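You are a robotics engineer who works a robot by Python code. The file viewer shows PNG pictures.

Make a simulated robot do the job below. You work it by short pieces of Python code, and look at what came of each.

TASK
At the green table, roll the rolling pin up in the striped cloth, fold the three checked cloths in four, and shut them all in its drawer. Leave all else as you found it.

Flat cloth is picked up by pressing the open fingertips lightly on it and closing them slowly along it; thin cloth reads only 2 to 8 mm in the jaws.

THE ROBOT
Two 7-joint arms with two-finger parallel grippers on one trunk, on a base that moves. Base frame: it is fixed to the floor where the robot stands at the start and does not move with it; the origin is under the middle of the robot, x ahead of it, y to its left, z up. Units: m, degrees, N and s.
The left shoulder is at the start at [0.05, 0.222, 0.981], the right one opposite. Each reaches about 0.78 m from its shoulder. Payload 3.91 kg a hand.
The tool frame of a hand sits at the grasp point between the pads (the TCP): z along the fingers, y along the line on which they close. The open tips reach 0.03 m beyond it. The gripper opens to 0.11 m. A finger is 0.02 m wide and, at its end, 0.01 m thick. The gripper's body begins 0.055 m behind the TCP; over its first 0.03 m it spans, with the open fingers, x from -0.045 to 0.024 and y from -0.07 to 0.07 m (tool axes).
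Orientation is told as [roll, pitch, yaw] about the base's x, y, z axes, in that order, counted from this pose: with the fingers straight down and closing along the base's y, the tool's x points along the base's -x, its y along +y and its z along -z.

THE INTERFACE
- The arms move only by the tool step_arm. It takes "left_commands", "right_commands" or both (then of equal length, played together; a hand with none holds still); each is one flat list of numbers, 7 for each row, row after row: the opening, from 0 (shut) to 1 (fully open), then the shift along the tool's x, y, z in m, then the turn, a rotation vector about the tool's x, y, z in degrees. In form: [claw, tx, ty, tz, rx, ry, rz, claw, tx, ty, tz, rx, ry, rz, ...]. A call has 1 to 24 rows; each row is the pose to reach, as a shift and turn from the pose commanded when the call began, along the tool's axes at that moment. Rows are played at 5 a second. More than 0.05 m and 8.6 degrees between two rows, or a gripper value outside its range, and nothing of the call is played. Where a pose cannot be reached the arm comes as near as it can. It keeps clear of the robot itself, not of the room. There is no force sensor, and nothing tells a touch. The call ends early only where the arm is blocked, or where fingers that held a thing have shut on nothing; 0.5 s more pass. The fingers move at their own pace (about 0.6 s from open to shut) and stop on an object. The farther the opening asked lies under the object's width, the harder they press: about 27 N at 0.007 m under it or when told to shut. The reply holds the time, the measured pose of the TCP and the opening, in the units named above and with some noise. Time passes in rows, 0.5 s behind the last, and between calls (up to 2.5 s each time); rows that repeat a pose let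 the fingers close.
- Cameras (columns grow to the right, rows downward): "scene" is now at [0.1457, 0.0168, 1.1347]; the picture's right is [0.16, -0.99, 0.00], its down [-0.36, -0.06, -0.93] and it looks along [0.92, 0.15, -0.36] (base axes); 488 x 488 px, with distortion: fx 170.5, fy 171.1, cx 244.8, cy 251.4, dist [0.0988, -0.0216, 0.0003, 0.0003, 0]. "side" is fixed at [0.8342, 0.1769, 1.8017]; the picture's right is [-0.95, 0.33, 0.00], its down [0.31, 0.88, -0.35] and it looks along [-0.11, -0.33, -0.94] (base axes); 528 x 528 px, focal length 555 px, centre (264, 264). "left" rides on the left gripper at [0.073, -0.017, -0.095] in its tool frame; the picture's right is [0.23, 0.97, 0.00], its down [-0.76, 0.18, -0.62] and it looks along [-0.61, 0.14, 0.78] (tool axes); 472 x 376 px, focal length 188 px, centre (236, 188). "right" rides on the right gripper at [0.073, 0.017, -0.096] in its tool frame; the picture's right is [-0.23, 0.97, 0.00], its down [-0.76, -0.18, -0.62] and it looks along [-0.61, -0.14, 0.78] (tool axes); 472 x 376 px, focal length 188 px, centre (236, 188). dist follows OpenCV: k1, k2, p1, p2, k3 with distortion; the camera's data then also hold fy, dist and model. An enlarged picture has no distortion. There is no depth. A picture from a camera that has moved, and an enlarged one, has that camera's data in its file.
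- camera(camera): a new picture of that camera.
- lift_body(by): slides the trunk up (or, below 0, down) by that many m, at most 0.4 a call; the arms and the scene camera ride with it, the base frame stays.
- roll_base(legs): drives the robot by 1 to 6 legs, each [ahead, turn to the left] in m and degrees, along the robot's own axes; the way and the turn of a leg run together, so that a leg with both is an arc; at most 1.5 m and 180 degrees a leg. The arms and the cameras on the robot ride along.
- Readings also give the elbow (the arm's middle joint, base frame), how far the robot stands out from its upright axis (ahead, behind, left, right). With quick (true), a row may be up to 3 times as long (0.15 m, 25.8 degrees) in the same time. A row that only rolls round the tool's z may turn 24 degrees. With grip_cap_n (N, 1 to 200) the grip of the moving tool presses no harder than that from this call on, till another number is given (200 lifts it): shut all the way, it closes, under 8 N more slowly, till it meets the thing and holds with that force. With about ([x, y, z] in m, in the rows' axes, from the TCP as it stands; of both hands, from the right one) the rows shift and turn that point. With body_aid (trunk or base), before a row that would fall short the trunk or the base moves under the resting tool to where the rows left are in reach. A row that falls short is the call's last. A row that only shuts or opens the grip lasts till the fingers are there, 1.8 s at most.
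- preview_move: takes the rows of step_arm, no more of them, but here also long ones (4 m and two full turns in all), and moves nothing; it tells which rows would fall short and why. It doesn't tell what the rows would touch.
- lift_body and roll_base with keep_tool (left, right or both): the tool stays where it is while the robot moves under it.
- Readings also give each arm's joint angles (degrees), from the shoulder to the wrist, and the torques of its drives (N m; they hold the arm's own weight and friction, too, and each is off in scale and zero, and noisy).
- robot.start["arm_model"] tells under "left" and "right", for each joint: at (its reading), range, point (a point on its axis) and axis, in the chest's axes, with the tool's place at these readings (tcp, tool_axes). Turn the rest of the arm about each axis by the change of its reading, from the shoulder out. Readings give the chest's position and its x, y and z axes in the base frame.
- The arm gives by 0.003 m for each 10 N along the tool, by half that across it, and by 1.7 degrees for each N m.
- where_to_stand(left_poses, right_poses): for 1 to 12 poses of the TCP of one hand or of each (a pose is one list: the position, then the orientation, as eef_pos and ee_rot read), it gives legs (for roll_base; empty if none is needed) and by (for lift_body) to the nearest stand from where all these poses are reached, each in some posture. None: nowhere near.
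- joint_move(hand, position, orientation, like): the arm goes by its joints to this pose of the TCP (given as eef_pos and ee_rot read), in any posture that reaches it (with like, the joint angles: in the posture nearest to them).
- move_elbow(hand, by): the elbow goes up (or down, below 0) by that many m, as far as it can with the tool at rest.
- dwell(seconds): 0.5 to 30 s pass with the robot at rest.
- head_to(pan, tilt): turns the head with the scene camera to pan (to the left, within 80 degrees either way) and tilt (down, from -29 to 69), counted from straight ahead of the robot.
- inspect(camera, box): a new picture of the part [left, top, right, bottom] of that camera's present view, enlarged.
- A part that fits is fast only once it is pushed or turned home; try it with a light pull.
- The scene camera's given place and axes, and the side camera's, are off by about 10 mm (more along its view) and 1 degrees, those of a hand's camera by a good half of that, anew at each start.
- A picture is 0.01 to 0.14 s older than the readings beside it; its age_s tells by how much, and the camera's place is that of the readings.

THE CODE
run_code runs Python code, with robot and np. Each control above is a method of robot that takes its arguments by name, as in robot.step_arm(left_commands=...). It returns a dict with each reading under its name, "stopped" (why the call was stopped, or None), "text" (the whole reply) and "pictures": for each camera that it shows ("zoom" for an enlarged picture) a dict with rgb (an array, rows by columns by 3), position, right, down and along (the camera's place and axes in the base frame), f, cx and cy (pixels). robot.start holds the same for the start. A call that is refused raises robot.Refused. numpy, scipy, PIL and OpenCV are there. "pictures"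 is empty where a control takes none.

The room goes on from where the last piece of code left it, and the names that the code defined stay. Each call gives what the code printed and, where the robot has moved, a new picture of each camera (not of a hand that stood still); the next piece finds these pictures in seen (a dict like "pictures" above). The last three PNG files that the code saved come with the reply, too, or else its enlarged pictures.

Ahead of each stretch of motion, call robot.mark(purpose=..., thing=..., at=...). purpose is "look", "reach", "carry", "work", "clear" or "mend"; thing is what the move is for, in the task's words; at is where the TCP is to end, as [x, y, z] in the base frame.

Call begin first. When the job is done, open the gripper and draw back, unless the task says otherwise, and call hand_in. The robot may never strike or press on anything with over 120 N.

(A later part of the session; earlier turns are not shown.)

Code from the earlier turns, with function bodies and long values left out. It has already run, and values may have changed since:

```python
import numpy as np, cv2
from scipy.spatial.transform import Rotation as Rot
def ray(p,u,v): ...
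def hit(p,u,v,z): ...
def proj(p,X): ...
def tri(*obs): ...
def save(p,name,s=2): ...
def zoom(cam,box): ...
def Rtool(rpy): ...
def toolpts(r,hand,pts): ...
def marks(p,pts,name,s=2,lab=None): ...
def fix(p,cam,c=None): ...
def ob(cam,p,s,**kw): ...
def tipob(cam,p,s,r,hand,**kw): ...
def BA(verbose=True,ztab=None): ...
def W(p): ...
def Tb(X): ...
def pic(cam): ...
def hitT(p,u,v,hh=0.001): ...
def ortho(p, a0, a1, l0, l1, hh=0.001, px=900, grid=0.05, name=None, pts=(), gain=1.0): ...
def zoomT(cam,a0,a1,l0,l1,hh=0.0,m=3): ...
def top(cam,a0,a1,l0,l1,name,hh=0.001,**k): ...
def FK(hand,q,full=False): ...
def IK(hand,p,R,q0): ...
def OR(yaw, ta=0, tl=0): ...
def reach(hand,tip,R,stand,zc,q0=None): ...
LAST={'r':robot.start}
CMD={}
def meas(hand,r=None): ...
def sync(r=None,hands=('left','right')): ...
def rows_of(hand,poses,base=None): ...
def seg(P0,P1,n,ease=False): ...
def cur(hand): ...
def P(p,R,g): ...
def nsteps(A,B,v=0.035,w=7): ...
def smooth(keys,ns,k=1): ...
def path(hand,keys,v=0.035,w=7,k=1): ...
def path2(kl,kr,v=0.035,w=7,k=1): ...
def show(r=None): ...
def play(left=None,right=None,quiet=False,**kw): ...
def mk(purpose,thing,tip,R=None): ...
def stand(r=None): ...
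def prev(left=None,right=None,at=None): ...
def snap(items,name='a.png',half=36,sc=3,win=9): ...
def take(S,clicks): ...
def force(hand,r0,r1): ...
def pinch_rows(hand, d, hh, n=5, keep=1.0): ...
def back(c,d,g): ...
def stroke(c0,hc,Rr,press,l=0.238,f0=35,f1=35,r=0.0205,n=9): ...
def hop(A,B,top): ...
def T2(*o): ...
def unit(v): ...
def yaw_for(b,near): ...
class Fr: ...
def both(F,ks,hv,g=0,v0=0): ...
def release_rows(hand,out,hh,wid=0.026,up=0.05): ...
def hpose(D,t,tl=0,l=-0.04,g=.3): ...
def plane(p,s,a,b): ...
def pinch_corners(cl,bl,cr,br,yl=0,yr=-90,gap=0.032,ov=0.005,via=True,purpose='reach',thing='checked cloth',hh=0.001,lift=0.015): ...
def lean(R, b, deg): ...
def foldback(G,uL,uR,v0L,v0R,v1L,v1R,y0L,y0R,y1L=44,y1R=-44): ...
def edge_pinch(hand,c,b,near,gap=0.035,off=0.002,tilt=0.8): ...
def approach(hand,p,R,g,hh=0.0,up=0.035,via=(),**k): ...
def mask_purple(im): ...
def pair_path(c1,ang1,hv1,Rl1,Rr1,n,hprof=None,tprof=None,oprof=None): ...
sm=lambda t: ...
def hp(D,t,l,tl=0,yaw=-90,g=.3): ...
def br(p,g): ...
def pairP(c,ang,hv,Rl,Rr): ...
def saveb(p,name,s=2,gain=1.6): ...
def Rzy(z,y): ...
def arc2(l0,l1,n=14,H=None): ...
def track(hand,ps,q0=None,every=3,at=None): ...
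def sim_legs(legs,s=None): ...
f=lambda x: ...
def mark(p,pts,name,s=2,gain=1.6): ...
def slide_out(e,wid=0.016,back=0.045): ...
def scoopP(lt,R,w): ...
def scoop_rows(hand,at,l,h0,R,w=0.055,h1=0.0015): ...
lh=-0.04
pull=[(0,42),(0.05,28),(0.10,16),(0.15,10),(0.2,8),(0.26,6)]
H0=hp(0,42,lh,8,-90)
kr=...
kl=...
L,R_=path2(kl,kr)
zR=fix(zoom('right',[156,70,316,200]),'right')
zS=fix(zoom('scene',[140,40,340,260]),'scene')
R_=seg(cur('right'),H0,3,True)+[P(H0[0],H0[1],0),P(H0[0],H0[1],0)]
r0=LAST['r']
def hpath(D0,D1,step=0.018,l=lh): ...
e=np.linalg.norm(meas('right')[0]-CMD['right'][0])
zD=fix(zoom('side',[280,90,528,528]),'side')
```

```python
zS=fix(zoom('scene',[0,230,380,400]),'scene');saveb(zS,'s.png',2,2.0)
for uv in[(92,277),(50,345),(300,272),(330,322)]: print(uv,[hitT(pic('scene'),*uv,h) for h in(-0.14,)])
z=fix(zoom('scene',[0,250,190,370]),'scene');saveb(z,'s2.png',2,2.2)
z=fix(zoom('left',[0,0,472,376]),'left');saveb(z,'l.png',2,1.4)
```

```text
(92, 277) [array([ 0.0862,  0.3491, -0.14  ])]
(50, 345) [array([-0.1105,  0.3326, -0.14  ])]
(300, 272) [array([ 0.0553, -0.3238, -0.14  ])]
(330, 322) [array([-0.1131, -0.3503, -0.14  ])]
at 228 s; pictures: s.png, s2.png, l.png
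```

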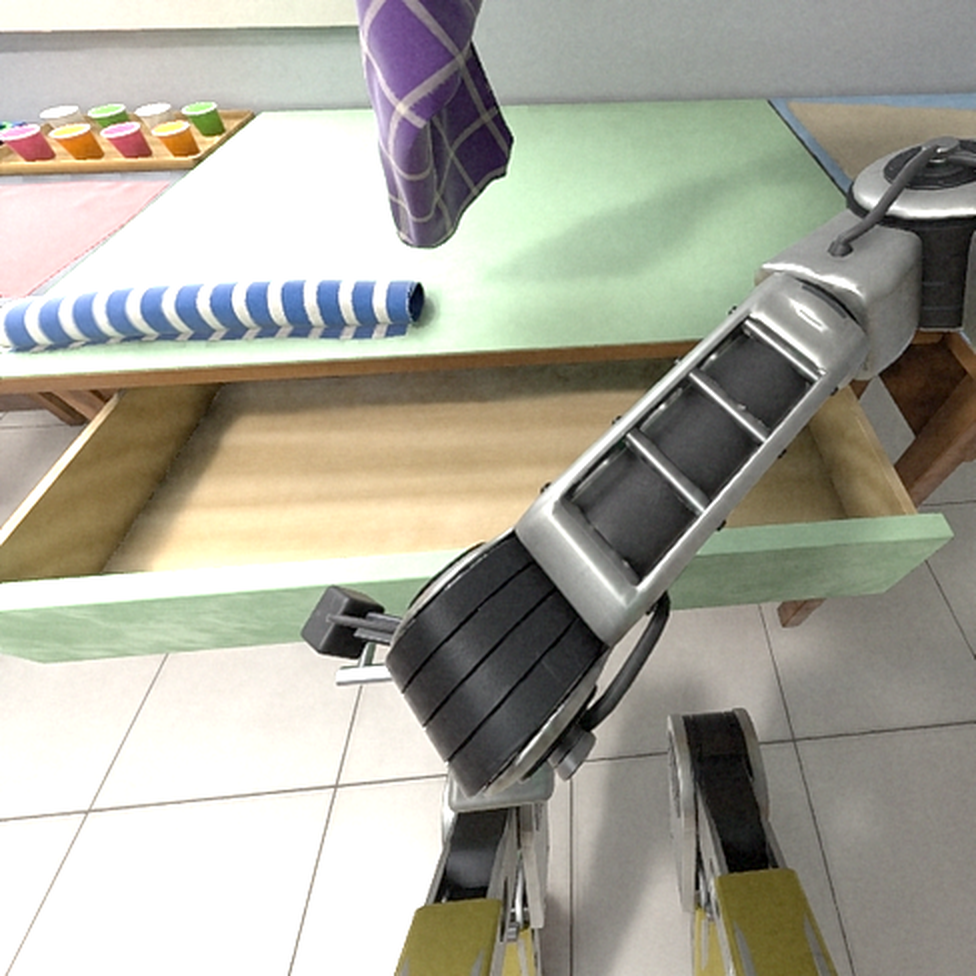

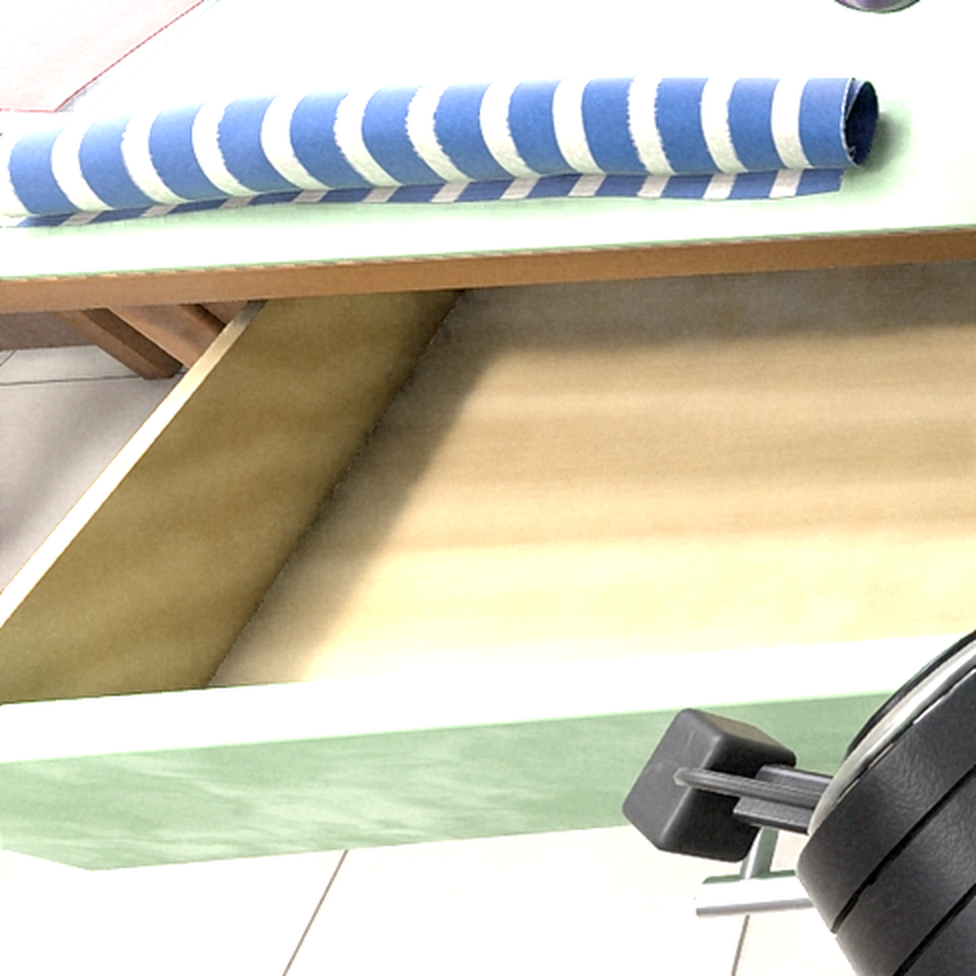

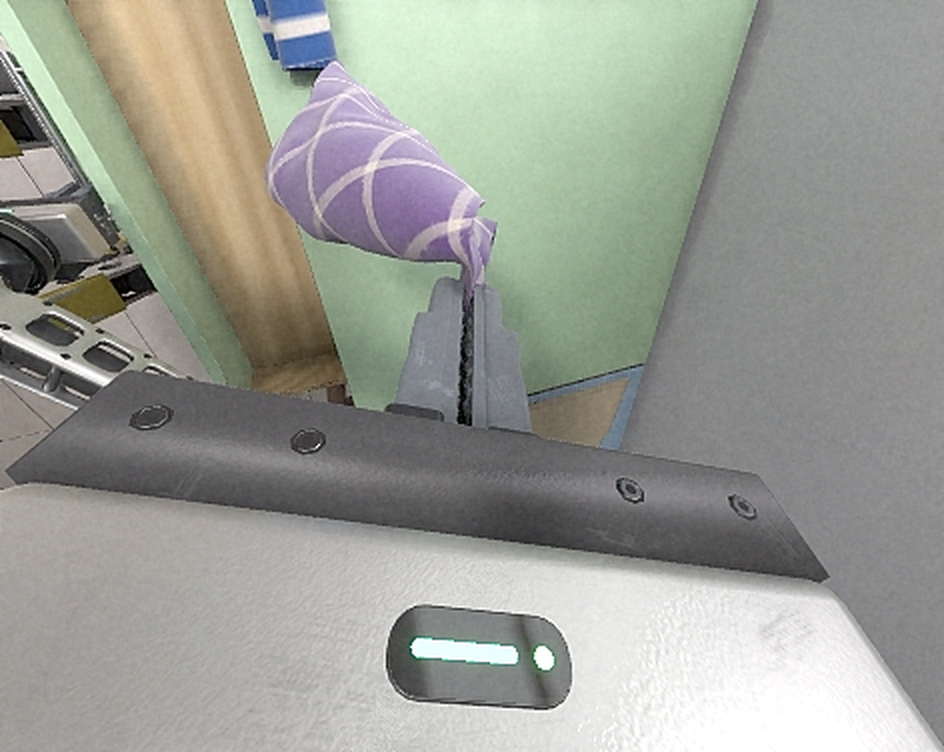

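```python
R_=hpath(0.21,0.24)
t=prev(right=R_)
if 'every row' in t:
    mk('work','drawer',R_[-1][0]);play(right=R_);print(force('right',r0,LAST['r']))
zS=fix(zoom('scene',[0,230,400,420]),'scene');saveb(zS,'s.png',2,1.5)
zD=fix(zoom('side',[290,100,420,230]),'side');saveb(zD,'d.png')
```

```text
every row is in reach
left tip [ 0.0857 -0.0207  0.3744] err mm [ 0.7 -0.7 -0.6] deg 0.4 w 0.002 q [ 146    4 -125   48  -44   94  109] tq [10.89, 3.26, 1.45, -3.35, -0.22, -0.5, -0.03]
right tip [-0.2503 -0.0403 -0.1004] err mm [ 7.8 -1.4  3.4] deg 1.9 w 0.0119 q [  80   -4 -110  128 -121   82   46] tq [2.07, -5.48, 2.94, 4.64, 1.99, -3.39, 0.31]
t 228.7 stopped None chest [0.1016, -0.1792, 1.042]
[16.4703 -6.1103 14.069 ]
at 229 s; pictures: scene, right, side, s.png, d.png
```

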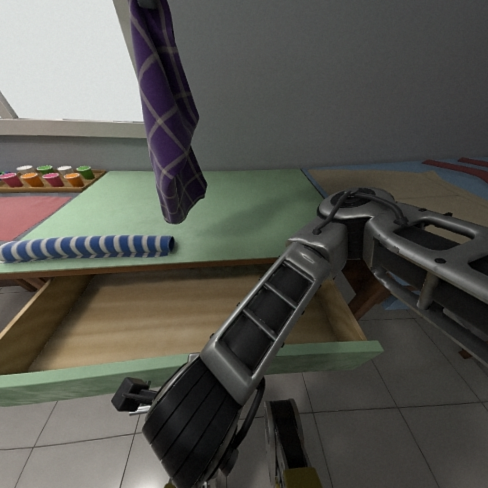

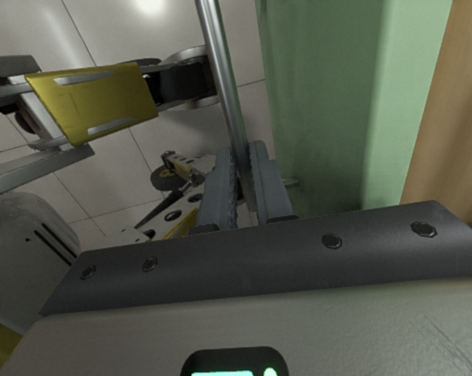

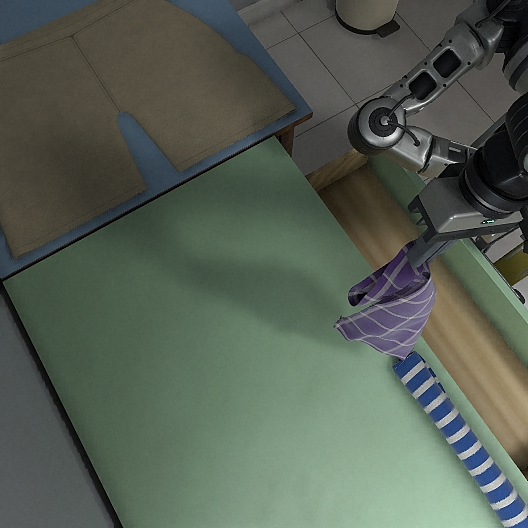

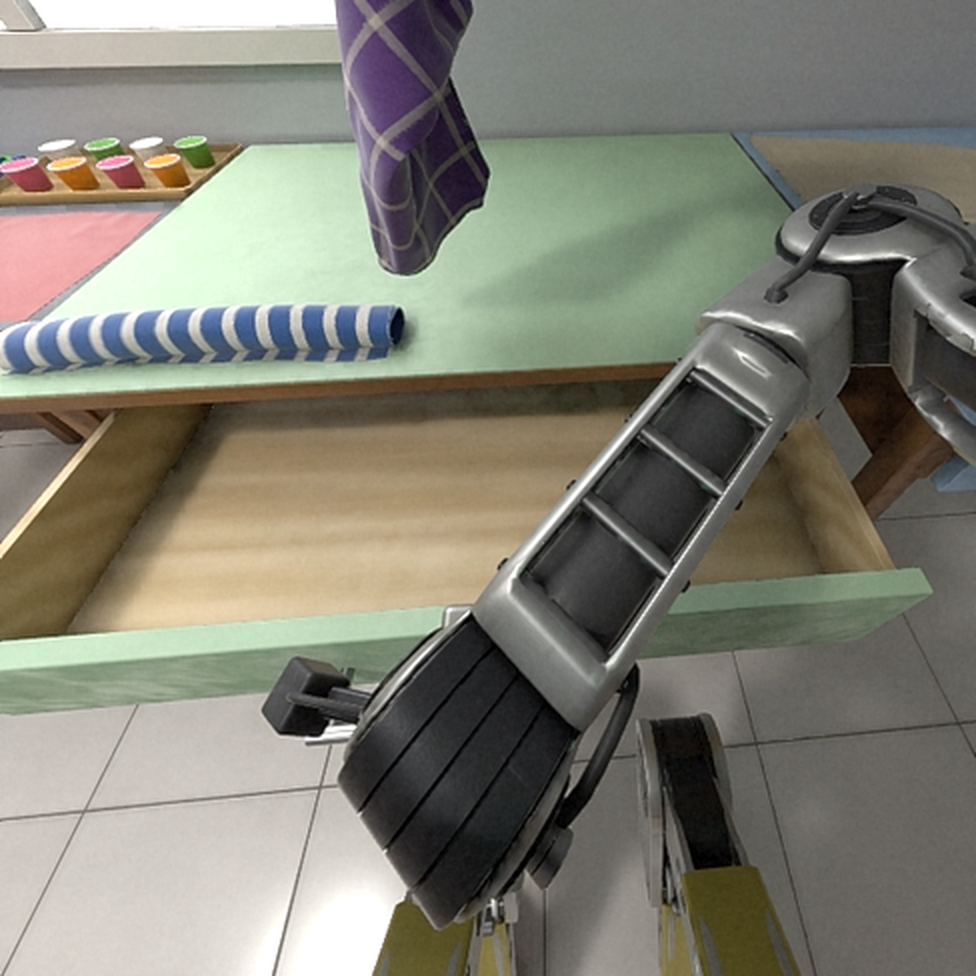

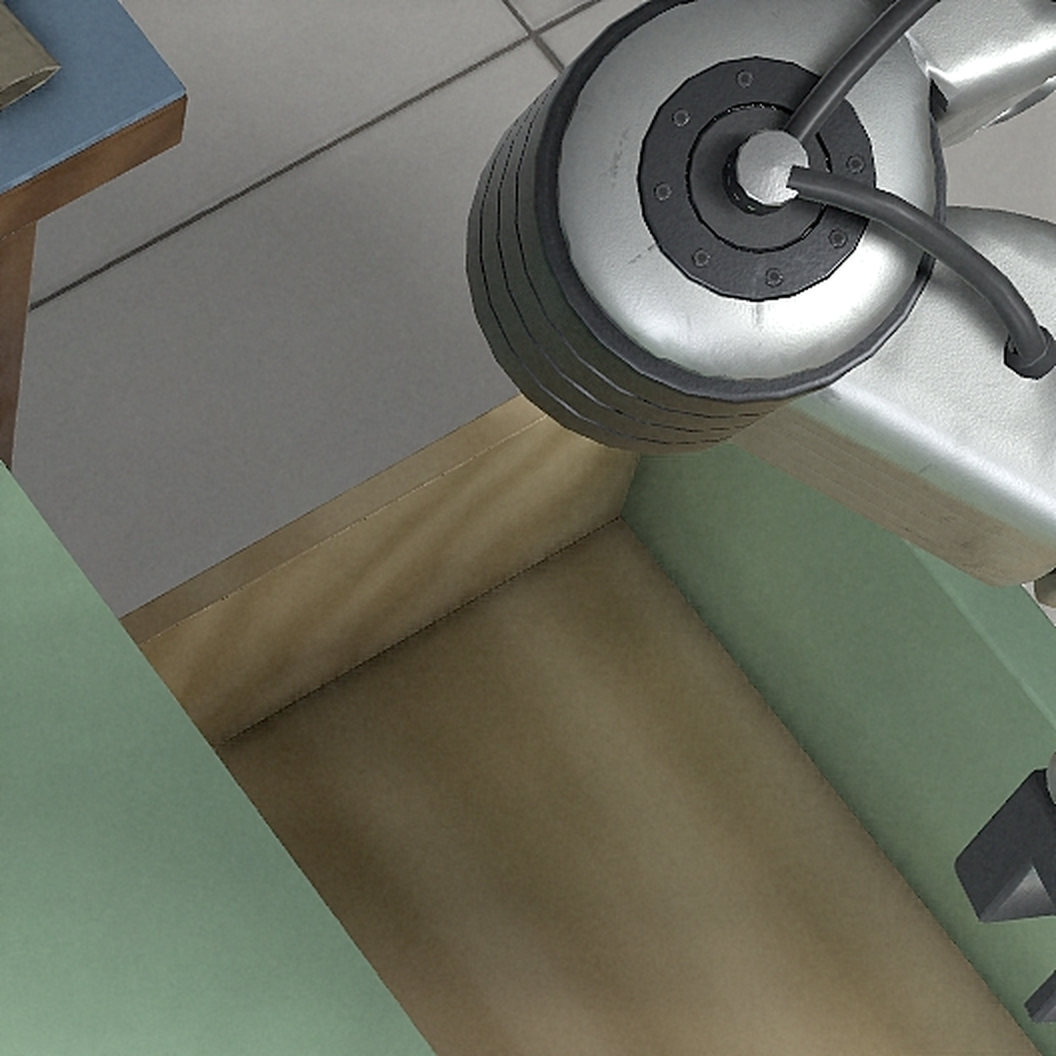

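```python
def hitA(p,u,v,ax,val):
    A=hitT(p,u,v,0.0);B=hitT(p,u,v,-0.1);t=(val-A[ax])/(B[ax]-A[ax]);return A+t*(B-A)
D=0.232
print('outer top',hitA(zS,931/2,592/2,0,0.02-D),hitA(zS,200/2,660/2,0,0.02-D))
for h in(-0.025,-0.03,-0.035): print(h,'inner top',hitT(zS,918/2,568/2,h),hitT(zS,200/2,625/2,h),'side cam',hitT(zD,1000/2,660/2,h),'wall top',hitT(zD,300/2,550/2,h),hitT(zS,60/2,485/2,h))
for h in(-0.13,-0.14,-0.15): print(h,'floor corner',hitT(zD,620/2,520/2,h),hitT(zD,220/2,745/2,h),hitT(zD,1040/2,1050/2,h),'left',hitT(zS,68/2,633/2,h),hitT(zS,210/2,405/2,h))
print('outer bottom',hitA(zS,100/2,708/2,0,0.02-D))
```

```text
outer top [-0.212  -0.3562 -0.0211] [-0.212   0.1464 -0.0448]
-0.025 inner top [-0.1949 -0.3593 -0.025 ] [-0.1963  0.1431 -0.025 ] side cam [-0.1924 -0.2223 -0.025 ] wall top [-0.0599 -0.3411 -0.025 ] [-0.0819  0.3144 -0.025 ]
-0.03 inner top [-0.1934 -0.3628 -0.03  ] [-0.1948  0.1468 -0.03  ] side cam [-0.1952 -0.2238 -0.03  ] wall top [-0.062  -0.3431 -0.03  ] [-0.0788  0.3205 -0.03  ]
-0.035 inner top [-0.1919 -0.3664 -0.035 ] [-0.1933  0.1504 -0.035 ] side cam [-0.1979 -0.2253 -0.035 ] wall top [-0.0641 -0.3452 -0.035 ] [-0.0757  0.3266 -0.035 ]
-0.13 floor corner [-0.1859 -0.3448 -0.13  ] [-0.0508 -0.3453 -0.13  ] [-0.1877 -0.1531 -0.13  ] left [-0.1634  0.3307 -0.13  ] [ 0.086   0.3381 -0.13  ]
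-0.14 floor corner [-0.1908 -0.3485 -0.14  ] [-0.0545 -0.3491 -0.14  ] [-0.1927 -0.1551 -0.14  ] left [-0.1604  0.3404 -0.14  ] [ 0.0945  0.3481 -0.14  ]
-0.15 floor corner [-0.1957 -0.3523 -0.15  ] [-0.0582 -0.3529 -0.15  ] [-0.1976 -0.1571 -0.15  ] left [-0.1574  0.3502 -0.15  ] [ 0.103  0.358 -0.15 ]
outer bottom [-0.212   0.3006 -0.1695]
at 229 s; pictures: none, as the robot has not moved
```

```python
mk('work','drawer',cur('right')[0]+[-0.06,0,0])
cR=CMD['right'];cL=CMD['left'];s0=stand()
r=robot.roll_base(legs=[[-0.06,0]]);LAST['r']=r;s1=stand();print(r['stopped'],s1)
Q=Rot.from_euler('z',s1[2]-s0[2],degrees=True).as_matrix()
for hd,c in(('left',cL),('right',cR)):CMD[hd]=(Q@(c[0]-np.array([s0[0],s0[1],0]))+np.array([s1[0],s1[1],0]),Q@c[1])
show();print(force('right',r0,r))
zS=fix(zoom('scene',[120,0,280,240]),'scene');saveb(zS,'s.png',2,1.6)
zD=fix(zoom('side',[340,200,490,370]),'side');saveb(zD,'d.png')
```

```text
None (np.float64(-0.49494513355367237), np.float64(-0.09992139296235543), np.float64(-0.3061741055597602), 1.042)
left tip [ 0.0247 -0.0205  0.375 ] err mm [ 0.4 -0.6 -0. ] deg 0.3 w 0.002 q [ 146    4 -125   48  -44   94  109] tq [10.55, 1.86, 1.61, -3.69, -0.21, -0.34, -0.1]
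right tip [-0.3156 -0.0405 -0.1005] err mm [ 3.2 -1.8  3.4] deg 1.1 w 0.0119 q [  80   -4 -110  128 -120   81   46] tq [4.97, -3.4, 3.37, 2.04, 0.42, -2.02, 0.28]
t 230.0 stopped None chest [0.0424, -0.1927, 1.042]
[ 8.2127 -6.7212 13.3062]
at 231 s; pictures: scene, right, left, side, s.png, d.png
```

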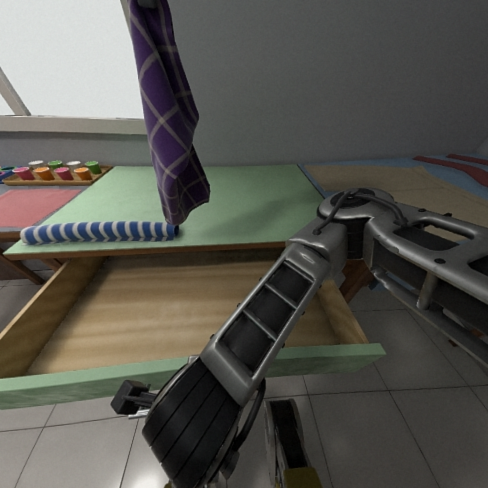

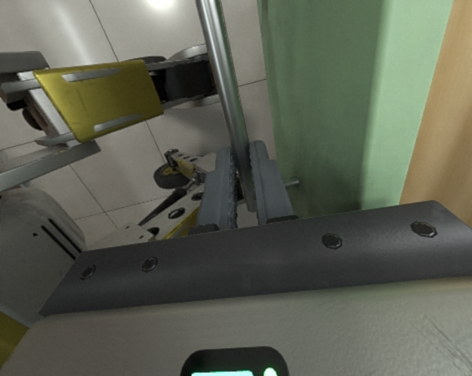

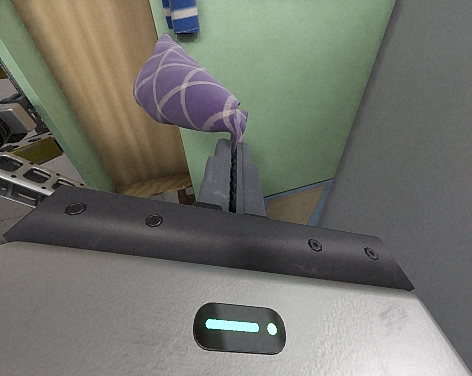

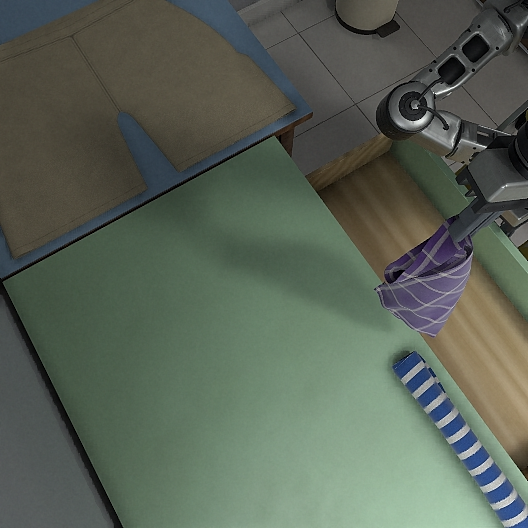

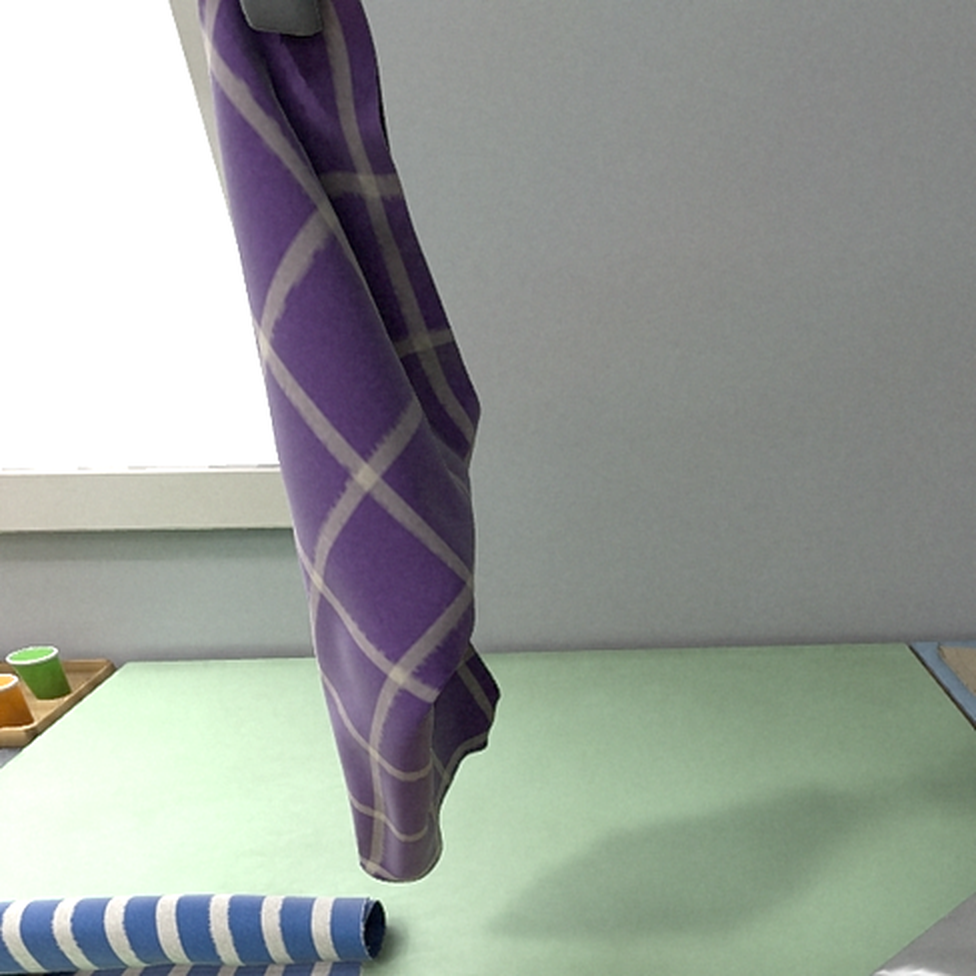

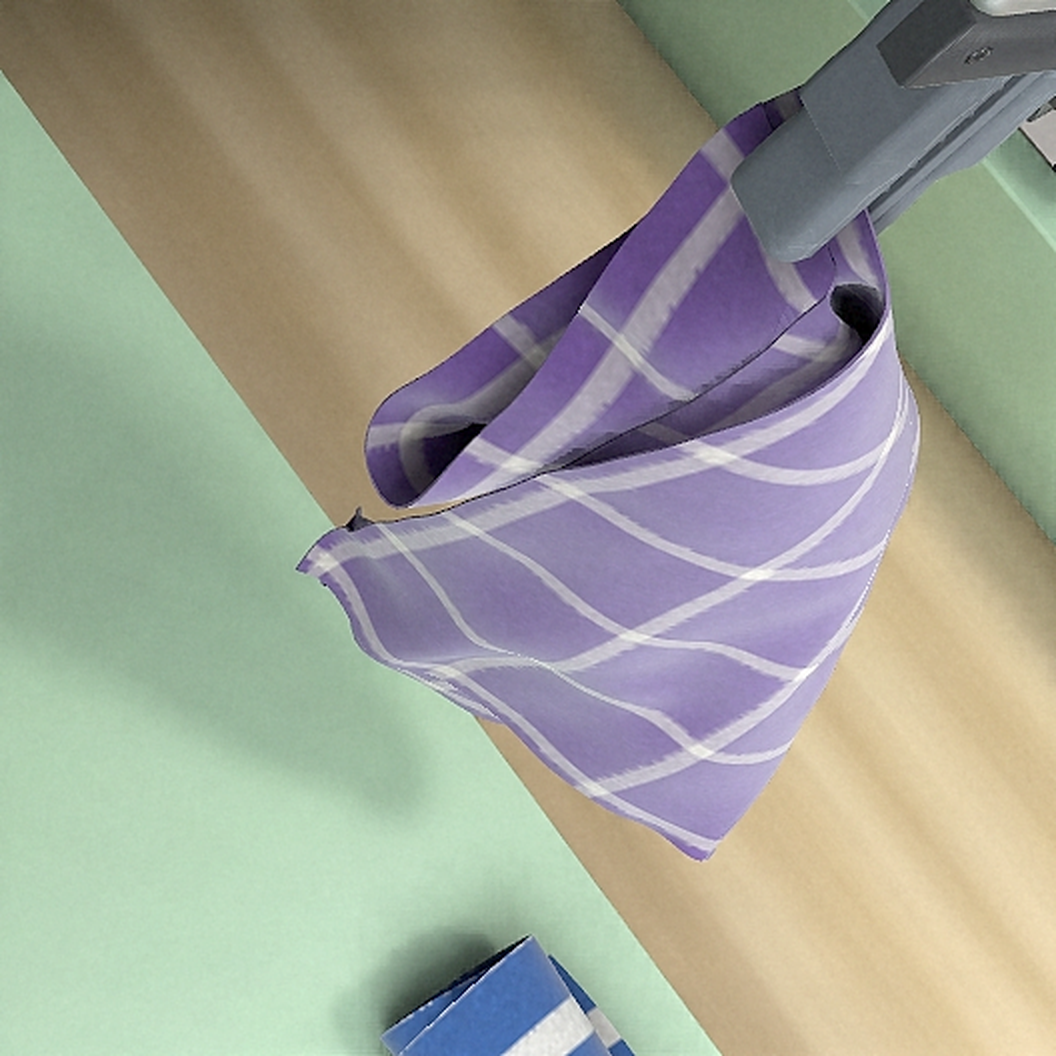

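```python
for s,d in [((450,337),(497,320)),((478,425),(368,437)),((480,410),(378,405)),((470,460),(385,495)),((470,460),(405,505)),((400,183),(620,240)),((497,695),(300,570)),((400,880),(708,858))]:
    print(s,d,T2((zS,2,*s),(zD,2,*d)))
for h in(0.22,0.24,0.26,0.28):print(h,hitT(zD,473/2,447/2,h),hitT(zD,410/2,505/2,h),hitT(zD,368/2,450/2,h))
print(hitT(zD,585/2,310/2,0.325))
z=fix(zoom('scene',[170,60,230,120]),'scene');saveb(z,'s.png',2,2.0)
```

```text
(450, 337) (497, 320) (array([ 0.0537, -0.0472,  0.301 ]), [0.0016, 0.0016])
(478, 425) (368, 437) (array([ 0.0807, -0.0475,  0.27  ]), [0.0036, 0.0036])
(480, 410) (378, 405) (array([ 0.0766, -0.0506,  0.2757]), [0.0029, 0.0029])
(470, 460) (385, 495) (array([ 0.0808, -0.039 ,  0.257 ]), [0.0061, 0.0061])
(470, 460) (405, 505) (array([ 0.0788, -0.0371,  0.2571]), [0.0083, 0.0083])
(400, 183) (620, 240) (array([ 0.0404, -0.0406,  0.3416]), [0.0013, 0.0013])
(497, 695) (300, 570) (array([ 0.0705, -0.0424,  0.1552]), [0.0008, 0.0008])
(400, 880) (708, 858) (array([0.0067, 0.044 , 0.0799]), [0.0258, 0.0258])
0.22 [ 0.0411 -0.0371  0.22  ] [ 0.0622 -0.0333  0.22  ] [ 0.0625 -0.0495  0.22  ]
0.24 [ 0.0495 -0.0342  0.24  ] [ 0.0701 -0.0305  0.24  ] [ 0.0703 -0.0463  0.24  ]
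0.26 [ 0.0579 -0.0313  0.26  ] [ 0.0779 -0.0278  0.26  ] [ 0.0782 -0.043   0.26  ]
0.28 [ 0.0663 -0.0284  0.28  ] [ 0.0858 -0.025   0.28  ] [ 0.086  -0.0398  0.28  ]
[ 0.0476 -0.0336  0.325 ]
at 234 s; pictures: s.png
```

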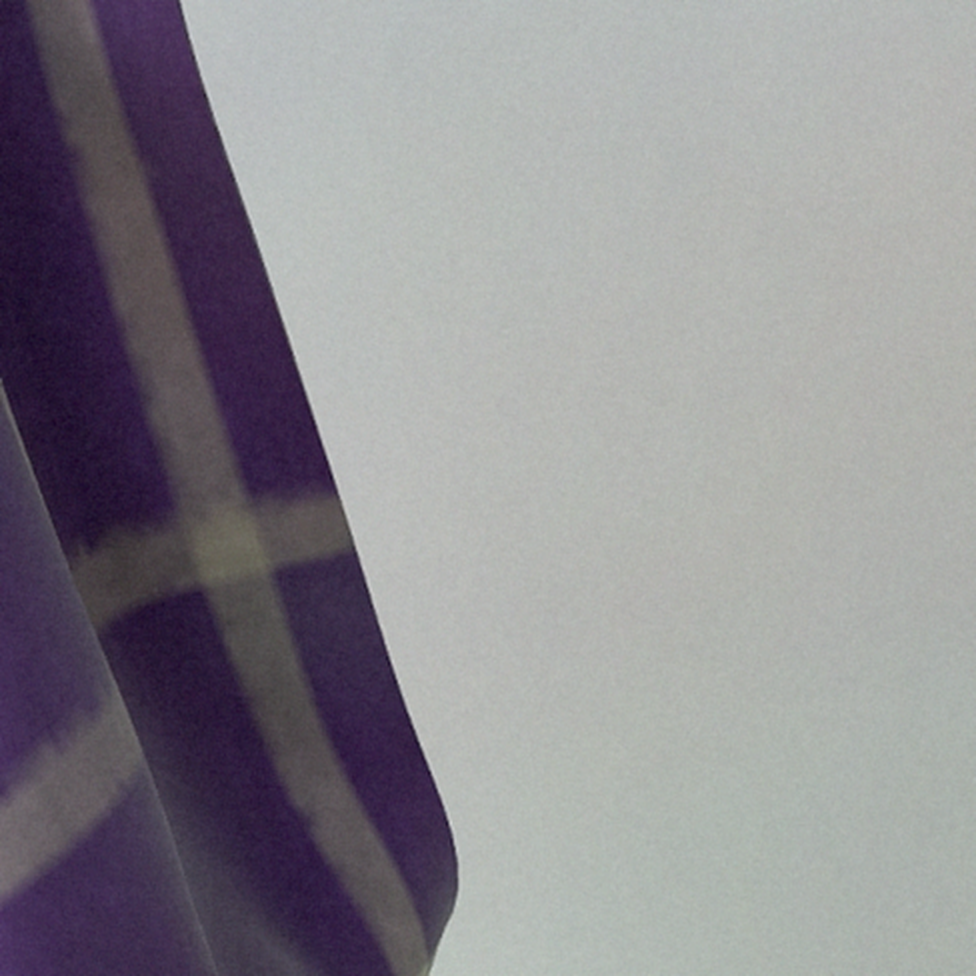

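```python
HF=-0.146
pr,Rr,_=cur('right');pr=meas('right')[0]
Rm=OR(-90,0,75)
kr=[P(pr,Rr,0.28),P(pr+[0.002,0,0.04],Rr,0.28),P(pr+[0.02,-0.03,0.13],OR(-90,3,15),0.3),P((-0.17,-0.19,0.19),OR(-90,0,50),0.4),P((-0.10,-0.165,0.255),Rm,0.4)]
Ql=Rot.from_euler('z',-88,degrees=True).as_matrix();Rl=cur('left')[1]
kl=[P((0.022,-0.02,0.375),Rl,0),P((0.015,-0.02,0.373),Rl,0),P((-0.02,-0.028,0.36),Rot.from_euler('z',-30,degrees=True).as_matrix()@Rl,0),P((-0.07,-0.038,0.343),Rot.from_euler('z',-75,degrees=True).as_matrix()@Rl,0),P((-0.08,-0.04,0.34),Ql@Rl,0)]
L,R_=path2(kl,kr);print(len(L));prev(left=L,right=R_)
for lc in(0.09,):
  for nm,ks in(('hem at back',[(-0.04,0.17),(-0.12,0.09),(-0.235,-0.01),(-0.16,-0.08),(-0.085,-0.134)]),('hem at front',[(-0.21,0.17),(-0.13,0.09),(-0.025,-0.01),(-0.1,-0.08),(-0.175,-0.134)])):
    print(nm)
    prev(left=[P((u,lc+0.063,h),OR(255,0,-12),0) for u,h in ks],right=[P((u,lc-0.063,h),OR(-90,0,17),0) for u,h in ks])
```

```text
19
every row is in reach
hem at back
every row is in reach
hem at front
every row is in reach
at 234 s; pictures: scene, side
```

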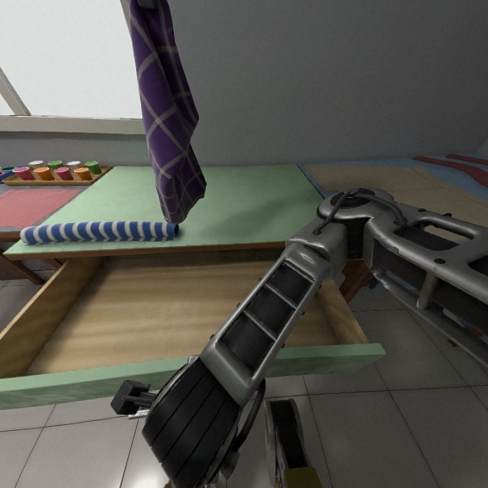

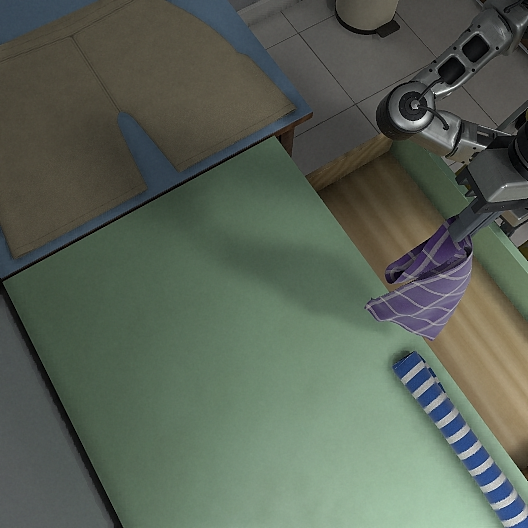

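```python
mk('reach','fold end of the purple checked cloth',(-0.098,-0.10,0.24),Rm)
play(left=L,right=R_)
zS=fix(zoom('scene',[110,0,330,230]),'scene');saveb(zS,'s.png',2,1.9)
pR=pic('right');saveb(pR,'r.png',2,1.7)
zD=fix(zoom('side',[380,130,528,330]),'side');saveb(zD,'d.png')
```

```text
left tip [-0.0801 -0.0397  0.3401] err mm [-0.1  0.3  0.1] deg 0.3 w 0.002 q [ 139   26 -102   74  -38   95   42] tq [10.48, -0.8, 3.95, -2.45, 0.17, -0.49, -0.05]
right tip [-0.1013 -0.1612  0.2629] err mm [-1.3  3.8  7.9] deg 1.0 w 0.0452 q [ 70  54 -45 112 -47  59 -39] tq [10.99, 1.81, 5.78, -0.01, 0.6, -0.86, 0.05]
t 238.5 stopped None chest [0.0418, -0.1924, 1.0431]
at 239 s; pictures: scene, right, left, side, s.png, r.png, d.png
```

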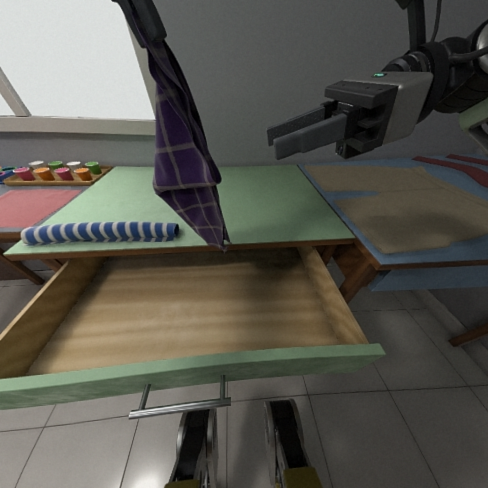

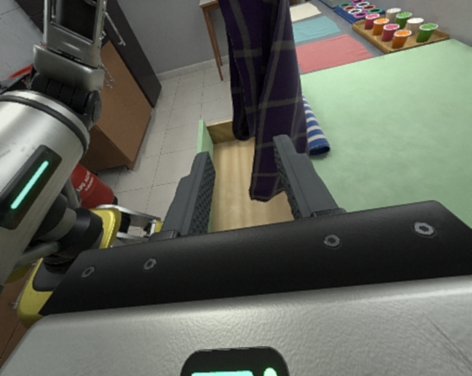

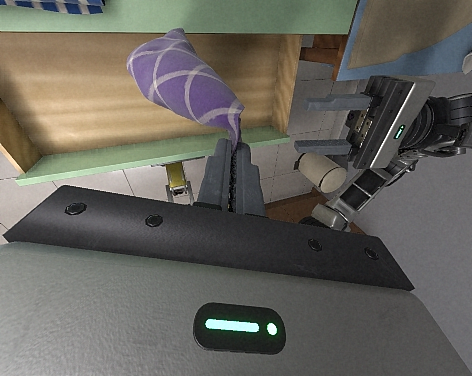

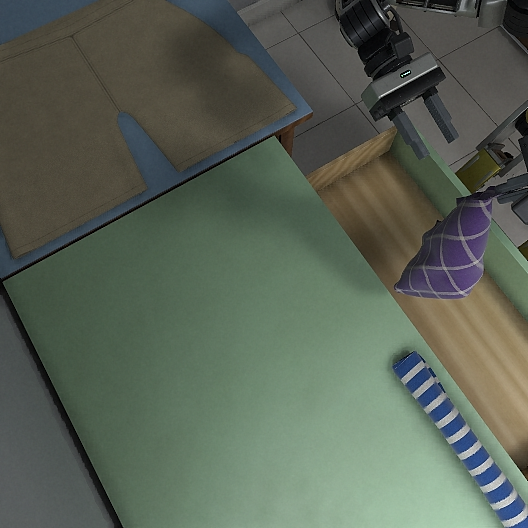

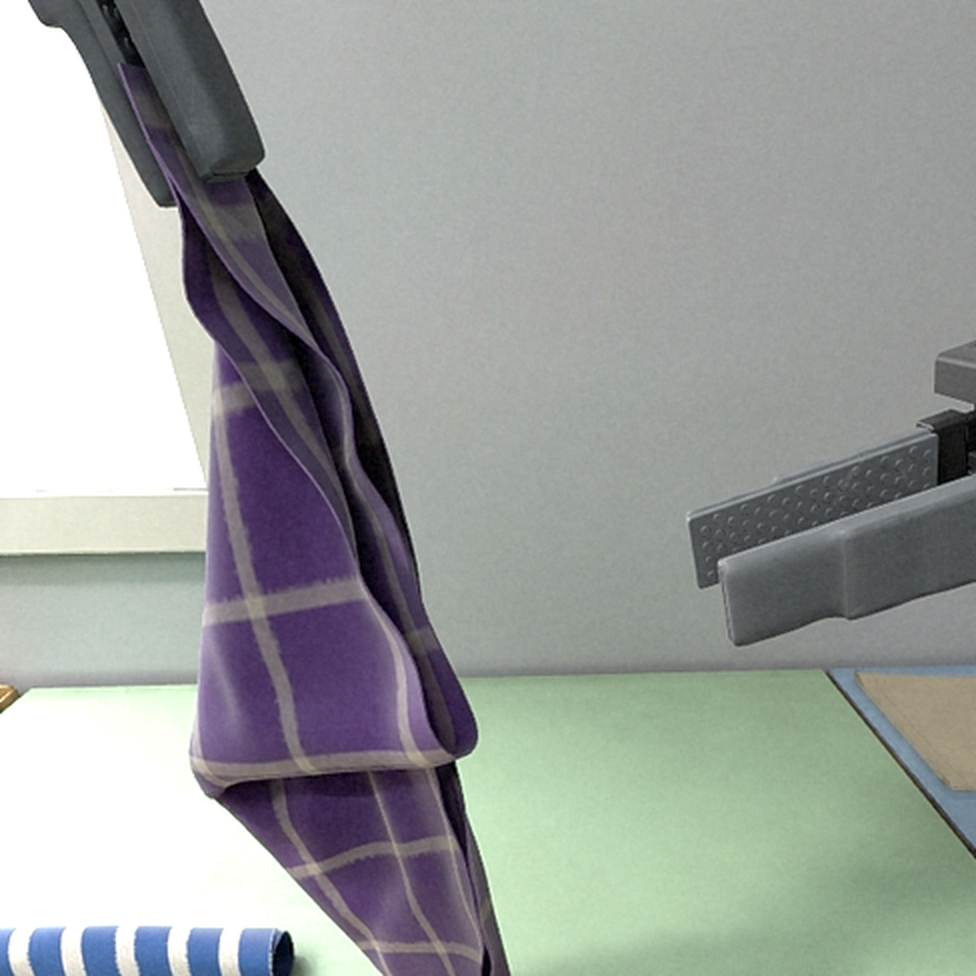

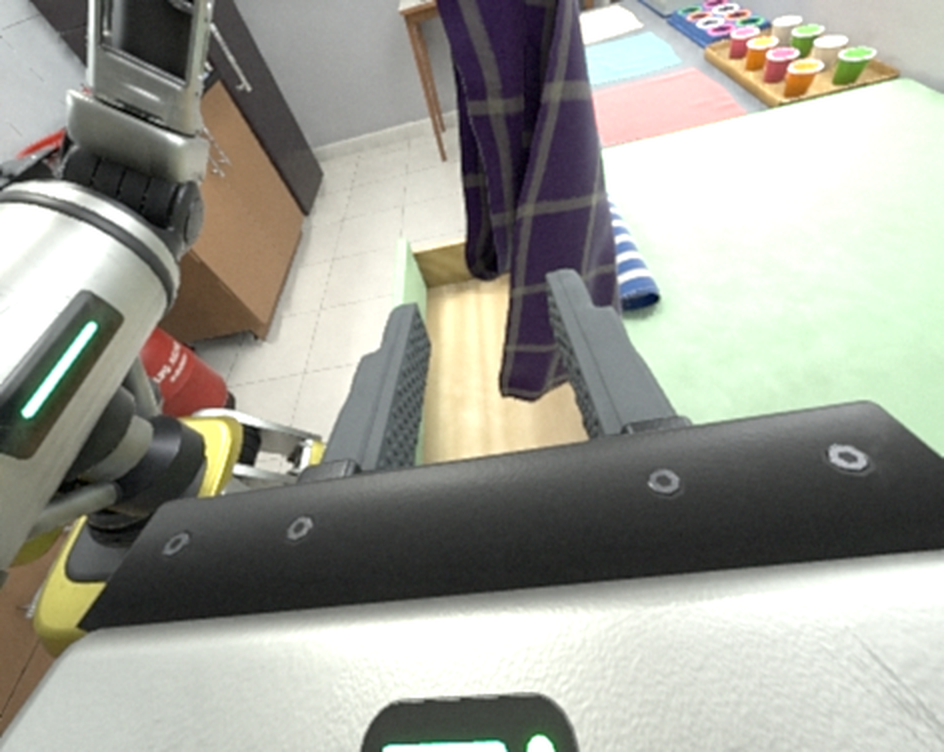

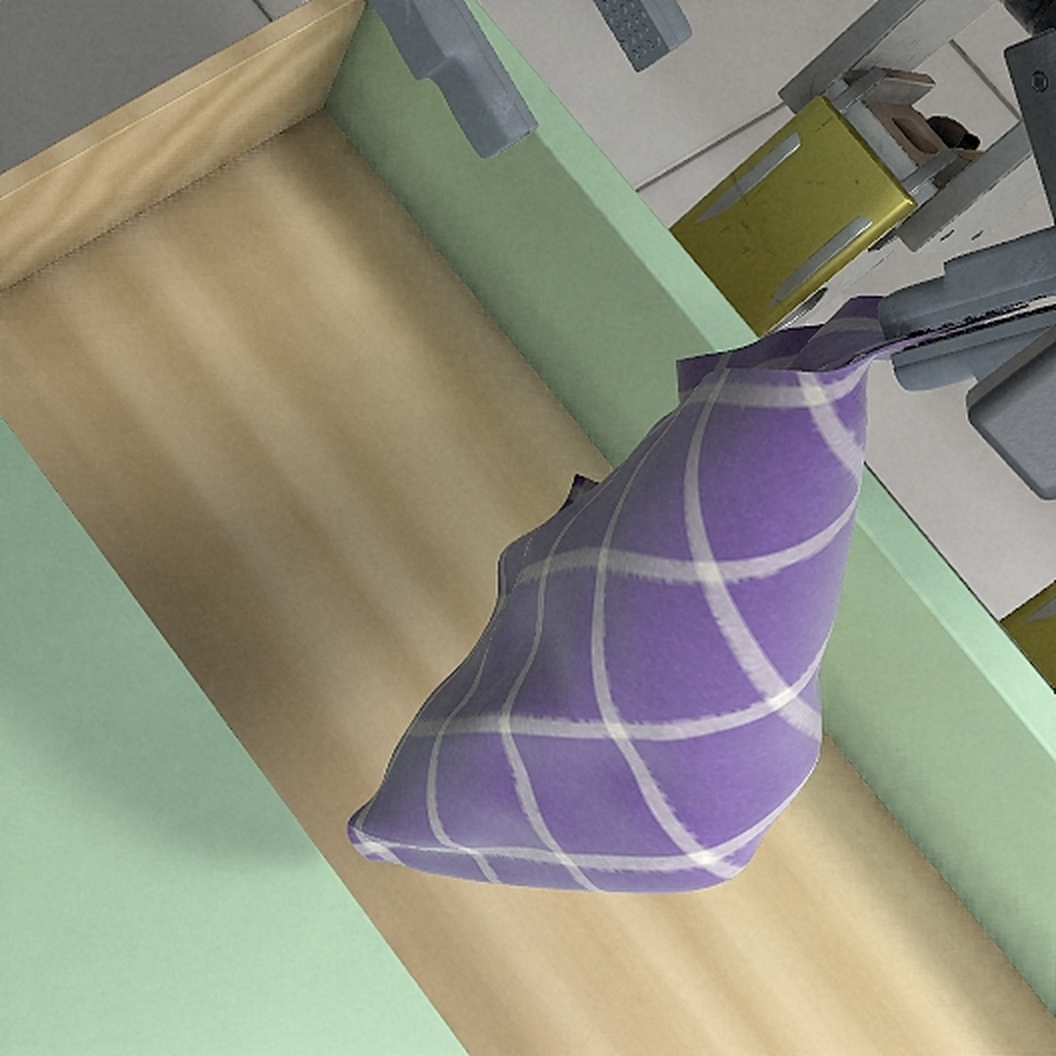

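```python
zS=fix(zoom('scene',[130,110,290,250]),'scene');saveb(zS,'s.png',2,2.0)
zR=fix(zoom('right',[185,40,325,160]),'right');saveb(zR,'r.png',2,2.4)
zD=fix(zoom('side',[390,160,510,300]),'side');saveb(zD,'d.png')
```

```text
at 239 s; pictures: s.png, r.png, d.png
```

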